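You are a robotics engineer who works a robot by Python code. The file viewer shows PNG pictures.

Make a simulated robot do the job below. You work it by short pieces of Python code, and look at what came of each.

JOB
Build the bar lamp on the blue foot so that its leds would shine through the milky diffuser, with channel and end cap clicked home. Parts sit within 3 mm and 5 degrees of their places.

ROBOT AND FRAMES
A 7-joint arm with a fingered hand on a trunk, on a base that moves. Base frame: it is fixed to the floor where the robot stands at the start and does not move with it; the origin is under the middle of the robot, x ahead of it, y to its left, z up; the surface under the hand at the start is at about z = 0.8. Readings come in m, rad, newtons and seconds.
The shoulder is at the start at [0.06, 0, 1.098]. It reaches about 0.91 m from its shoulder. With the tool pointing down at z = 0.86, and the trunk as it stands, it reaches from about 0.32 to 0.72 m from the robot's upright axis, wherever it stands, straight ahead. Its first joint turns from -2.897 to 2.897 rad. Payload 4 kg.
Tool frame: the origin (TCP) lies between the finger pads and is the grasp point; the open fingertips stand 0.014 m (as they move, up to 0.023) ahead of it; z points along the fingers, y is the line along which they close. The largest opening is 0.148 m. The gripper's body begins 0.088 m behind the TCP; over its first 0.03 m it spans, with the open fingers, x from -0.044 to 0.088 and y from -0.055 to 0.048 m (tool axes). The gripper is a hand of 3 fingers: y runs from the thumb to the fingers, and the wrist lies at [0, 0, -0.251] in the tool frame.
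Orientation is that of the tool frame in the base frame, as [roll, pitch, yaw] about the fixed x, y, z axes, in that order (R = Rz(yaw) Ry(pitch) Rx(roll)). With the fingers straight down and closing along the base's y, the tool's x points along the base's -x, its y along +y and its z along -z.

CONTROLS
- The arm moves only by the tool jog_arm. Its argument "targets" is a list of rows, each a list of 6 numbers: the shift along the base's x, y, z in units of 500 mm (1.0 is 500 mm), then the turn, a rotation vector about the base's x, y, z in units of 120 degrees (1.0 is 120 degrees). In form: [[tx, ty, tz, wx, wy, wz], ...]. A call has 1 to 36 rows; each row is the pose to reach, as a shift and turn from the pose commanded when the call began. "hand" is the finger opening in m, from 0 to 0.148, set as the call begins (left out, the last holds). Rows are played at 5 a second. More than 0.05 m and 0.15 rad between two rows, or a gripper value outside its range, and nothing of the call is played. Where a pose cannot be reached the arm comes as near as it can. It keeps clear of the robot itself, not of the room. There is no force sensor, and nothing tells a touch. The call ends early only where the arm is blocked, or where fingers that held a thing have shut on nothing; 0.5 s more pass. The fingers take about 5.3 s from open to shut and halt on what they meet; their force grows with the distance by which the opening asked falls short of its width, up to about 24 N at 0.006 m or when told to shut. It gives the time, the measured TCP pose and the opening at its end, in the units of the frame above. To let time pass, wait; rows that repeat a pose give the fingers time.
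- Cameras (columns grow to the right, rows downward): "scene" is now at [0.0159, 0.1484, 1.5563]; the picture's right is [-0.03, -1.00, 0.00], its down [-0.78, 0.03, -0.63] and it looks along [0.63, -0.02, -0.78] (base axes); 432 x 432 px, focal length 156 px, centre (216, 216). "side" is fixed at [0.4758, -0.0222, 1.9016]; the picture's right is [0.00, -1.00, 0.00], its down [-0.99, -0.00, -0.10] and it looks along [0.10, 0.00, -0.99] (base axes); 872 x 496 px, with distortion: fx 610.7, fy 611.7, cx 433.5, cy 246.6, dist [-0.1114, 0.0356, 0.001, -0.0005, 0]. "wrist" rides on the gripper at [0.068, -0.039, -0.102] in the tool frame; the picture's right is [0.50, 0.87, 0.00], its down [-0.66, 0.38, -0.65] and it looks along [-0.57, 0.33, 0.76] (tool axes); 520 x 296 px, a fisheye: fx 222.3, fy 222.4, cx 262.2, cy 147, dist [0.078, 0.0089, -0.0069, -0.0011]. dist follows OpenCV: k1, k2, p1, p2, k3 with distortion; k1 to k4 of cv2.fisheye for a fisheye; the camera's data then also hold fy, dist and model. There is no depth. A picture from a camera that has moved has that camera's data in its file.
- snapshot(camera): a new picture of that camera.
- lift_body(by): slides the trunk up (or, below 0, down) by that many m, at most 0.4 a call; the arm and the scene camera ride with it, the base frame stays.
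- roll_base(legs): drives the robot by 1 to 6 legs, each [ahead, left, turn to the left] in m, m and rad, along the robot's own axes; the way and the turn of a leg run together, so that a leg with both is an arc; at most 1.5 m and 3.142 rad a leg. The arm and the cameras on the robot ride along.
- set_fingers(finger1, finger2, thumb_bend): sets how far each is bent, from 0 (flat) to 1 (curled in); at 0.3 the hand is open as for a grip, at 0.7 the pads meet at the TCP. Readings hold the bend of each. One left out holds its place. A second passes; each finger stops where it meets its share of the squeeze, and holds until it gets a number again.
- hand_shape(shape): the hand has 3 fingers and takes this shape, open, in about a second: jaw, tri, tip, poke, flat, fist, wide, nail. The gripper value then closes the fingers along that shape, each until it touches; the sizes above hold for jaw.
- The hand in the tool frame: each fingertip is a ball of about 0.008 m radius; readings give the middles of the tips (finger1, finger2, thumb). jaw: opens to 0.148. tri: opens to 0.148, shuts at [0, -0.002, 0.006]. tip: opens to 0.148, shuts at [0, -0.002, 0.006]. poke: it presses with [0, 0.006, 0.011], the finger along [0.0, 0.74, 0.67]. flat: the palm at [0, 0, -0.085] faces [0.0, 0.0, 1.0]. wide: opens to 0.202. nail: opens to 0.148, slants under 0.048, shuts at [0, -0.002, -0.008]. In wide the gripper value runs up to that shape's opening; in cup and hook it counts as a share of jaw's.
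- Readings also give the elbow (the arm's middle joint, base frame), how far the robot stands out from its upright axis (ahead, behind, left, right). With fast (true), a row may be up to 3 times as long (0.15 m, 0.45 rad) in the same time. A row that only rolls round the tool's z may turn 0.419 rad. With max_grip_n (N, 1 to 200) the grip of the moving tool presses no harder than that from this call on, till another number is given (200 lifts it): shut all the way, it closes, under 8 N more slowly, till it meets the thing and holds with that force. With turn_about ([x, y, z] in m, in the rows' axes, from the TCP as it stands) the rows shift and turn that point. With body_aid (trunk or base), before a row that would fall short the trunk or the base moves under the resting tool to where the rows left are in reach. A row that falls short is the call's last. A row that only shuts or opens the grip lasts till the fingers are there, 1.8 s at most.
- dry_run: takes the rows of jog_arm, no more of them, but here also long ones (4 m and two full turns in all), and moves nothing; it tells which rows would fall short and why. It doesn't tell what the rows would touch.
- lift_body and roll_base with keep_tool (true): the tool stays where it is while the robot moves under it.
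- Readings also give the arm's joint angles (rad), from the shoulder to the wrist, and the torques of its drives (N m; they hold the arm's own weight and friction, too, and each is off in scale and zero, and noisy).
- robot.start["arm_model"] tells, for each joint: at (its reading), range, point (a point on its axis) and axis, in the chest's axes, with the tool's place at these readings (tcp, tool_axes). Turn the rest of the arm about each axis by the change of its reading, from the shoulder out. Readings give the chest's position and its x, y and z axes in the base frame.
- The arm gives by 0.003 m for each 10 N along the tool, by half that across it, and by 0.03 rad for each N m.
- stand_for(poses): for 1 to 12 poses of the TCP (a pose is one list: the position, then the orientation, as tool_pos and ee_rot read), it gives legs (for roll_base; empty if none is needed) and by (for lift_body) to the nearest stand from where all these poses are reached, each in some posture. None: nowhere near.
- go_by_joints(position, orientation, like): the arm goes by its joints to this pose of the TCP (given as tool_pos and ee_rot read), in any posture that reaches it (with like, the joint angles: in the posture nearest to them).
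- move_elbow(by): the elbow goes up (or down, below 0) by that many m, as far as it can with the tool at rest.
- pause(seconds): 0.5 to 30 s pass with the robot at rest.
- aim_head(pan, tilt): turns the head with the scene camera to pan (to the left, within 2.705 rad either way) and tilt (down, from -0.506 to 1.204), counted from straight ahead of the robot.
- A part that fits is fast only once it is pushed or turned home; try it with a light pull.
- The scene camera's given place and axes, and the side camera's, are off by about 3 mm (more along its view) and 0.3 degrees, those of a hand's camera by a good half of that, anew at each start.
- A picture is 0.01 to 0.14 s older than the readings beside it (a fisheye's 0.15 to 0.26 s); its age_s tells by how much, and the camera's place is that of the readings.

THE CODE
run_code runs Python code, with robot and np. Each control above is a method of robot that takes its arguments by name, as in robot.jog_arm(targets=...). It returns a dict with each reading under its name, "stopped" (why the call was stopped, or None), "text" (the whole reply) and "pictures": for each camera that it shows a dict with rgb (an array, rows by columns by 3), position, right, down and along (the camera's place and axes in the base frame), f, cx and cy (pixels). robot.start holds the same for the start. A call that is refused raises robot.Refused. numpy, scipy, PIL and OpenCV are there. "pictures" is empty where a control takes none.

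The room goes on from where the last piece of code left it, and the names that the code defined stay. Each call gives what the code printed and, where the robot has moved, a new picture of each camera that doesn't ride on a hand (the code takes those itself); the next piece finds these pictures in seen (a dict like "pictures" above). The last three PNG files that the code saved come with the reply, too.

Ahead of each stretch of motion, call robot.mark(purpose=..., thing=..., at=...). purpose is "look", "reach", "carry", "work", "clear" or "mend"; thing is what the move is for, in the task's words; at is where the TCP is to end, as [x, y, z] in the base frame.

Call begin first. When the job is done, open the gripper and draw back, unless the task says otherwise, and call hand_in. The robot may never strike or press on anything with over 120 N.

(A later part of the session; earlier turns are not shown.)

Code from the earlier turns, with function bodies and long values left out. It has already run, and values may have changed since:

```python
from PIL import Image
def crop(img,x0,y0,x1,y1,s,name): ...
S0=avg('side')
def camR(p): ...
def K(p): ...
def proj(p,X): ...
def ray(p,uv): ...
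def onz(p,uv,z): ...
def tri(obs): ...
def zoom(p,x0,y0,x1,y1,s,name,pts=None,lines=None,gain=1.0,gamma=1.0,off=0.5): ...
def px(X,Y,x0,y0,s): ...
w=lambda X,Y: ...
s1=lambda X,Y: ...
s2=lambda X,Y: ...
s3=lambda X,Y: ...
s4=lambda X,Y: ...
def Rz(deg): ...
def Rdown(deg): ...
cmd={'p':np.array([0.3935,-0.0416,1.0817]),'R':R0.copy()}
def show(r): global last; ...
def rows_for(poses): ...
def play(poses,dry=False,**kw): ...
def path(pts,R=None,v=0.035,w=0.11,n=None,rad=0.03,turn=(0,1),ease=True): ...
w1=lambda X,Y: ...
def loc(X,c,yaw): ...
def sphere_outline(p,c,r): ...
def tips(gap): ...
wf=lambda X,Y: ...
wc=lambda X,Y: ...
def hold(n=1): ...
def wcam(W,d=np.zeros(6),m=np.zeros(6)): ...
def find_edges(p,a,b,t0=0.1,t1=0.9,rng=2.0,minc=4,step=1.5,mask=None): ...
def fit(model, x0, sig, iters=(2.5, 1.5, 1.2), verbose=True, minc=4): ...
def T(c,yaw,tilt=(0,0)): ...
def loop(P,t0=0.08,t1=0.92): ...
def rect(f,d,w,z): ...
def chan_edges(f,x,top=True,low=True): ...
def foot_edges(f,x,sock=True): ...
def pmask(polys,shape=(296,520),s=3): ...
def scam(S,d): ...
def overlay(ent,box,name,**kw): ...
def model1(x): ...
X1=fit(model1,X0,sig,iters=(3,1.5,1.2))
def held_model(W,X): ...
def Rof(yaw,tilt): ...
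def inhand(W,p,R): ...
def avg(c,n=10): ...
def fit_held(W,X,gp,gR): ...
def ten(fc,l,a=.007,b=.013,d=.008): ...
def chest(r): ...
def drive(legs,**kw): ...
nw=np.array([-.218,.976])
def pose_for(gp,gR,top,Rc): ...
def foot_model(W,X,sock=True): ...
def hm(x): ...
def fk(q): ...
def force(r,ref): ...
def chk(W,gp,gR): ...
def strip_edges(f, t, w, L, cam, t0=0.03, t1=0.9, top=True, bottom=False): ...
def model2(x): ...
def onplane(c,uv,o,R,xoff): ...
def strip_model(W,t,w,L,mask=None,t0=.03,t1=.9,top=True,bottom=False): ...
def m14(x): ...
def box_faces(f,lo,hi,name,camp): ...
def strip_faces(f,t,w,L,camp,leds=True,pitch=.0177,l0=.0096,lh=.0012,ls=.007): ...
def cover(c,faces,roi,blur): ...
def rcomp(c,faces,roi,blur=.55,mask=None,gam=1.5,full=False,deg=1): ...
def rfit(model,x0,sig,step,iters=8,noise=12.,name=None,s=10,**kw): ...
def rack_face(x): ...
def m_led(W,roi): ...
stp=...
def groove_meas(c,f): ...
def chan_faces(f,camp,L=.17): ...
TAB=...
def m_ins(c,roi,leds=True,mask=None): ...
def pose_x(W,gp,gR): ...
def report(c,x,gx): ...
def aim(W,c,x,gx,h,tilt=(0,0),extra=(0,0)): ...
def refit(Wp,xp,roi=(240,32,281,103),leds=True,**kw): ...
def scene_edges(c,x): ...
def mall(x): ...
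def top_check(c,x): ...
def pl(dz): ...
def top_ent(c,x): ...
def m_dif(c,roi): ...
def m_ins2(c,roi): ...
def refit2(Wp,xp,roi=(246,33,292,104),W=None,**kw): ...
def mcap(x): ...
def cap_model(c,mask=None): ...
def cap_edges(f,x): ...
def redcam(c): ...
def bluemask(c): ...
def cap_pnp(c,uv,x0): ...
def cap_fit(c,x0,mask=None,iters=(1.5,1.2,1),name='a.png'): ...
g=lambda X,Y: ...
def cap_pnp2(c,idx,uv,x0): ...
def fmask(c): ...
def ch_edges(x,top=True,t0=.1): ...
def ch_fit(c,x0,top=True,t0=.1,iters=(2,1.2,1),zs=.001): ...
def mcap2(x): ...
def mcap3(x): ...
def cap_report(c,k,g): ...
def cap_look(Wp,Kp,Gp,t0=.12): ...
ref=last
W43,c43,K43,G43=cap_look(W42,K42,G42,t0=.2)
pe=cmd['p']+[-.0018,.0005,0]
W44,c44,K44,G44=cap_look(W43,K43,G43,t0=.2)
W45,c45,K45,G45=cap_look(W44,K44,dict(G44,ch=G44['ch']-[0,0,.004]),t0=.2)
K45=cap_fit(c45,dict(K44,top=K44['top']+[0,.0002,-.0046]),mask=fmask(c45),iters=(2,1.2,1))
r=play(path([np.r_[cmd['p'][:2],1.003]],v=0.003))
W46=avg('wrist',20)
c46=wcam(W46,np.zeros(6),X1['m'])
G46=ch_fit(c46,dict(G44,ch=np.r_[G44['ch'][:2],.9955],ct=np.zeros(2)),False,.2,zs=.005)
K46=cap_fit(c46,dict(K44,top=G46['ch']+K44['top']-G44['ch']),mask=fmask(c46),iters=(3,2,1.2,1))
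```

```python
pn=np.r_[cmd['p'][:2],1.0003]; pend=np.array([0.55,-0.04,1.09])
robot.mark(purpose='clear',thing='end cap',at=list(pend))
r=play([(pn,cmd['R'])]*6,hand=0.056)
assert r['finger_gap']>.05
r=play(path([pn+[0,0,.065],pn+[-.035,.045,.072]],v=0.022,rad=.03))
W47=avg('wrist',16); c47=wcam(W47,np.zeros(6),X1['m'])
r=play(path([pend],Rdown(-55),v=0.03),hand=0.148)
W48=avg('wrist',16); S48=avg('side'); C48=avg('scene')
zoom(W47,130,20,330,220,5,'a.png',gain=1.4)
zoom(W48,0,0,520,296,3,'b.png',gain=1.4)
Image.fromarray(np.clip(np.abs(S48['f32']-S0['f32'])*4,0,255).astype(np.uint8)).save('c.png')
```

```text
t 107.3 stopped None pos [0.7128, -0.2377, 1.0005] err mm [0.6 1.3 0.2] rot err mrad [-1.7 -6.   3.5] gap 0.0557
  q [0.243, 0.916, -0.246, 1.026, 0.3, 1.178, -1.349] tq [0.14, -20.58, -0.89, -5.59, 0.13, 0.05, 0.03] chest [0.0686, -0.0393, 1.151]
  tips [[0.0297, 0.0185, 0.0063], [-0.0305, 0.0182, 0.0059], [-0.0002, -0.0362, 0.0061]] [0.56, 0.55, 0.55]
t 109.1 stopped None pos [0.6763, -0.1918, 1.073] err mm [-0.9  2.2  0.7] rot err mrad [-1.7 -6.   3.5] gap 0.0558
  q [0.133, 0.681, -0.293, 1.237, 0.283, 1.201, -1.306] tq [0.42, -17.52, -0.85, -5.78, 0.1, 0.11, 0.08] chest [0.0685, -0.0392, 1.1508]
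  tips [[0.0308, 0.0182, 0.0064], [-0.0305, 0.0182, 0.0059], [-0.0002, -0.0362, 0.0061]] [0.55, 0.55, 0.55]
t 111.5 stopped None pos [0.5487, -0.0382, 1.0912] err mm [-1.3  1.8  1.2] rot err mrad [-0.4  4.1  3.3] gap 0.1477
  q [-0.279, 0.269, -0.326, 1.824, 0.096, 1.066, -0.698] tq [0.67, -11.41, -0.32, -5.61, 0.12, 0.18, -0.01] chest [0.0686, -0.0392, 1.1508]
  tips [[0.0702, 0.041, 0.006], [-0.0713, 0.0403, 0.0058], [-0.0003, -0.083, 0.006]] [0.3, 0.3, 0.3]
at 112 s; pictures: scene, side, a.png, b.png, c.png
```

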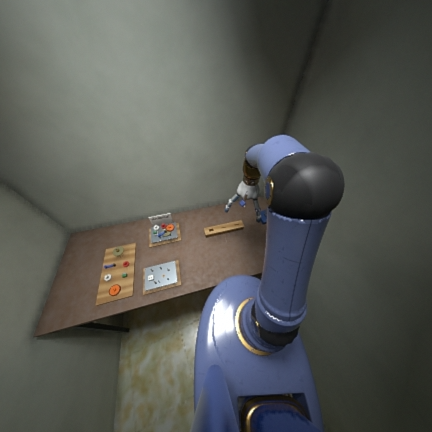

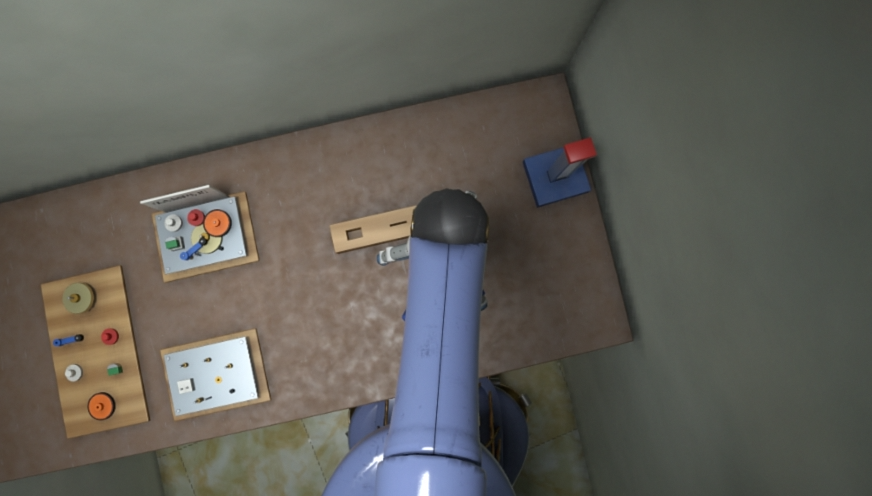

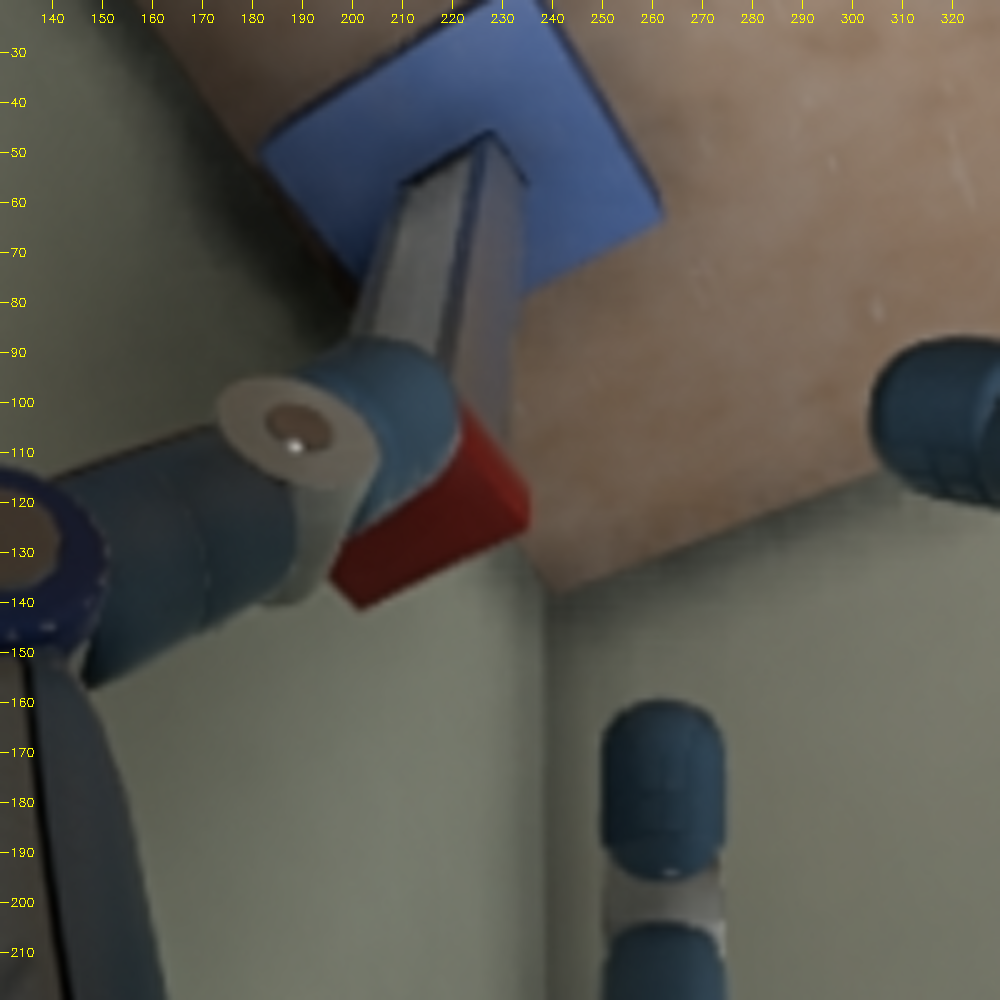

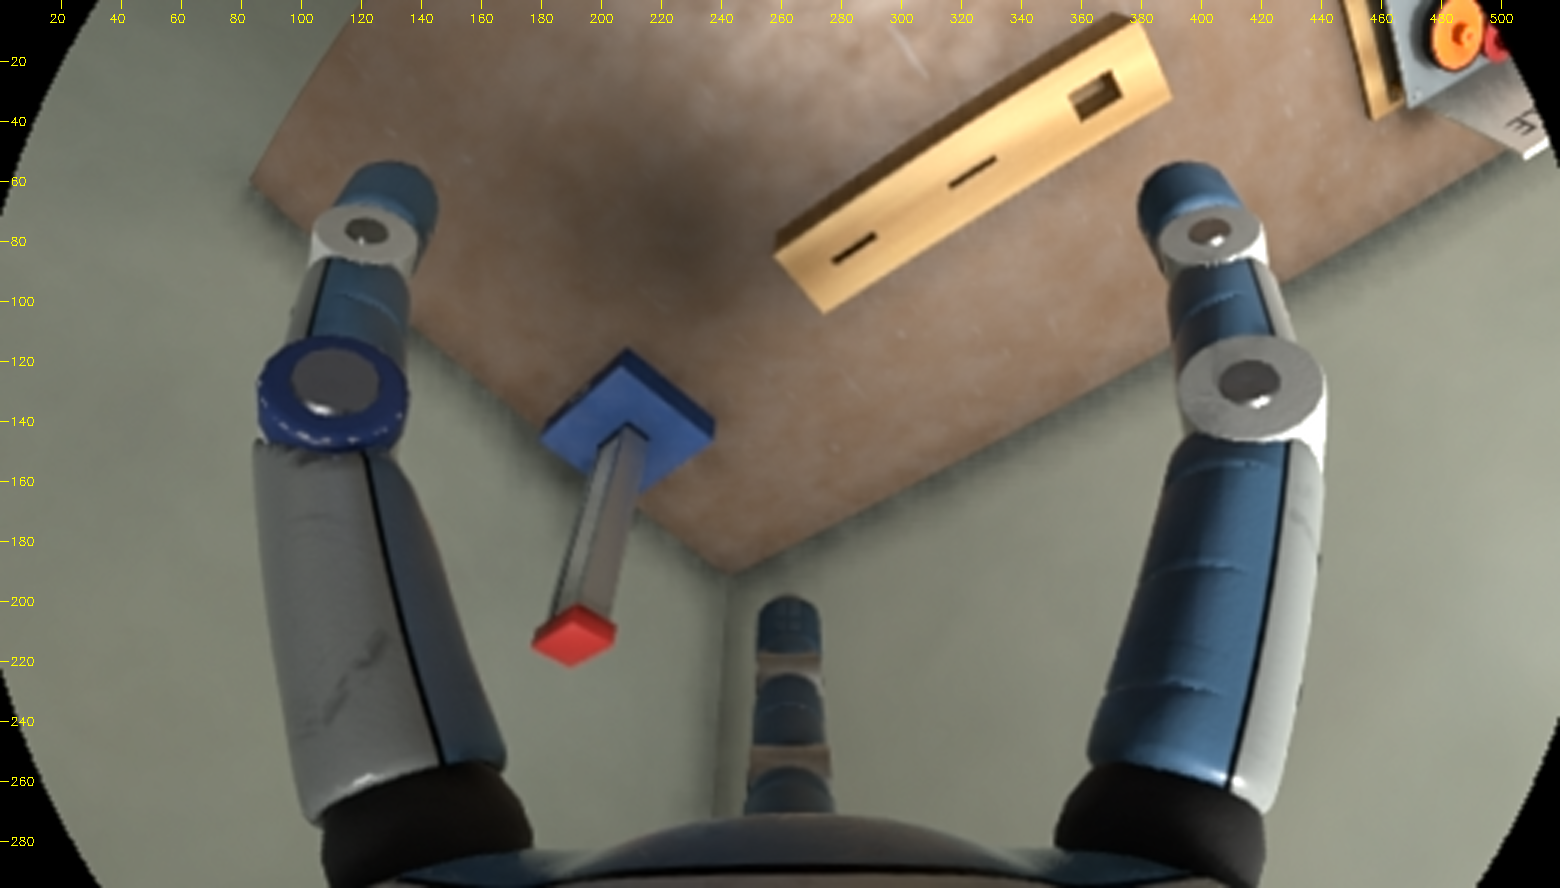

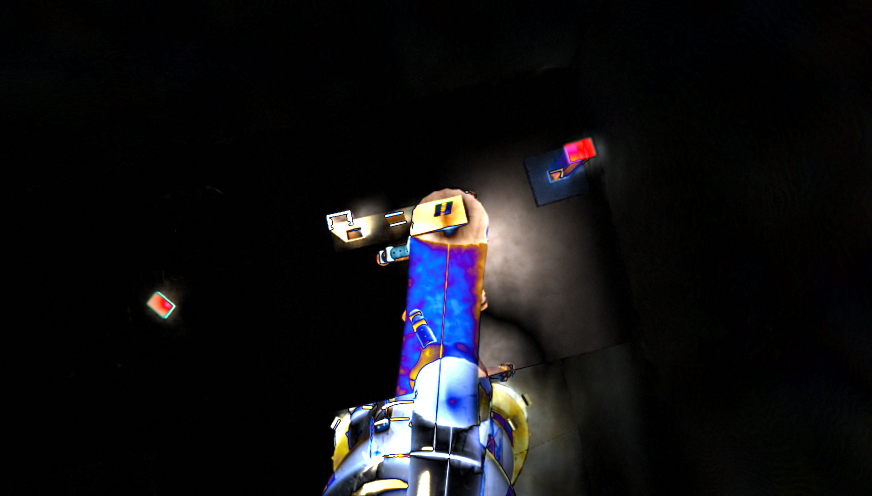

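```python
c48=wcam(W48,np.zeros(6),X1['m'])
def mfin(x):
    f=T(x['ch'],x['cyaw'],x['ct']); cp=c48['position']
    F=[(TAB+np.r_[nw*x['tb'],0],'tab')]+box_faces(T(f(0,0,-.17),x['cyaw']),(-.045,-.05,-.0245),(.045,.05,0),'fo',cp)+box_faces(f,(-.011,-.0181,-.17),(.011,.0181,-.166),'p',cp)+box_faces(f,(-.011,-.0181,-.166),(.011,.0181,0),'ch',cp)
    F+=box_faces(T(f(*x['k']),x['cyaw']+x['yaw'],x['tilt']),(-.0142,-.0212,-.0125),(.0142,.0212,0),'cap',cp)
    return [(c48,F,(170,112,242,228),None)]
stp.update(k=.0003,ct=.1)
xf=rfit(mfin,dict(ch=np.array([.719,-.2505,.9925]),cyaw=16.,ct=np.zeros(2),tb=-.003,k=np.array([0,0,.0065]),yaw=0.,tilt=np.zeros(2),blur=.65),dict(ch=.003,cyaw=1,ct=.5,tb=.004,k=np.array([.001,.001,.003]),yaw=3,tilt=3),dict(stp,tilt=.7,yaw=.7),name='a.png',s=7,deg=2)
```

```text
it 5 rms 4.493074473237117
  ch [ 717.71 -252.48  992.27] +- [0.23 0.23 0.2 ]
  cyaw 16.45 +- [0.12]
  ct [1.15 0.55] +- [0.1  0.07]
  tb 0.48 +- [0.38]
  k [0.17 0.47 3.96] +- [0.35 0.61 0.44]
  yaw -0.52 +- [0.45]
  tilt [-0.73  0.16] +- [0.41 0.5 ]
at 112 s; pictures: a.png
```

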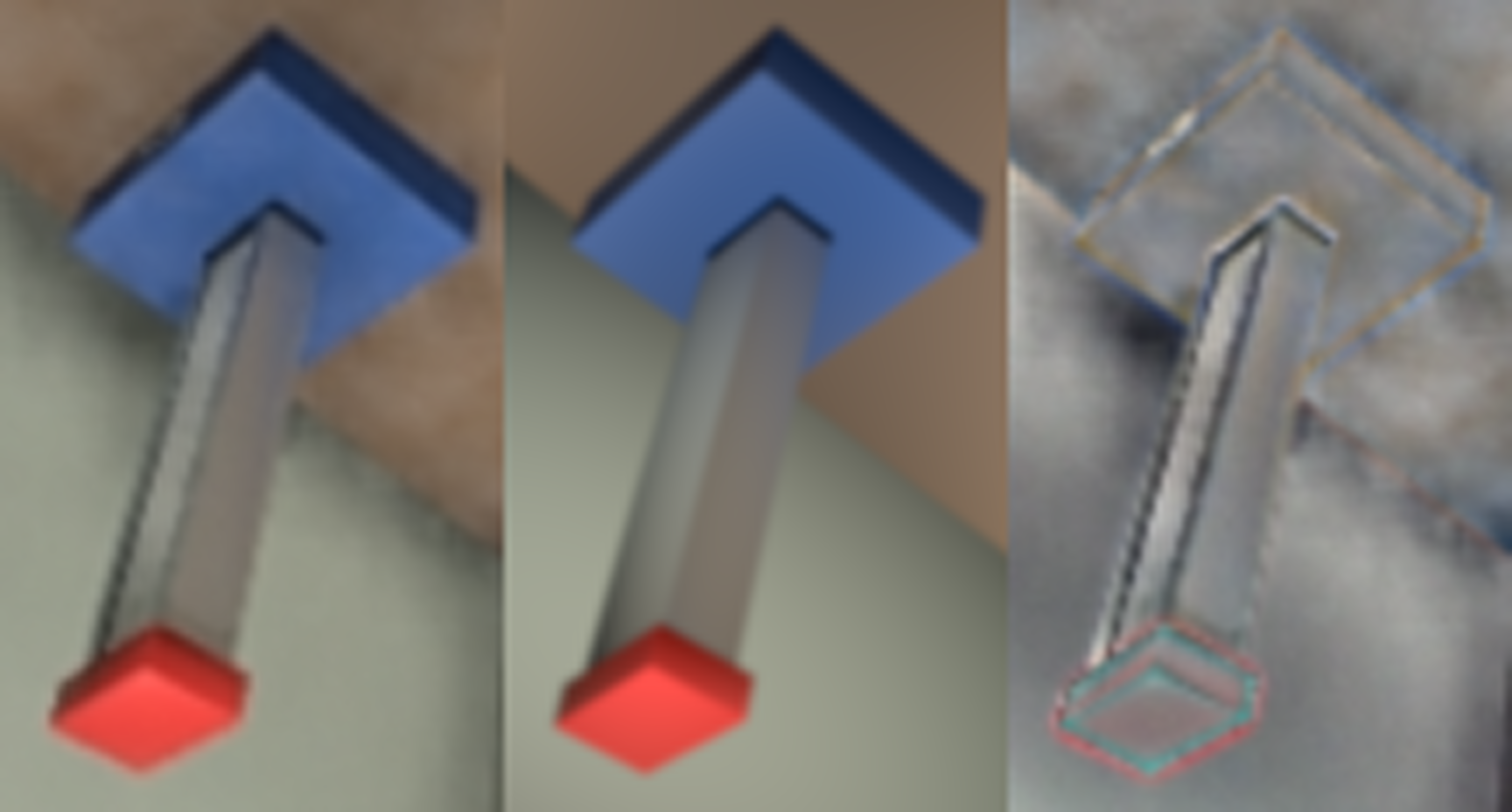

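Request:
hand_in()

```text
Handed in.
```

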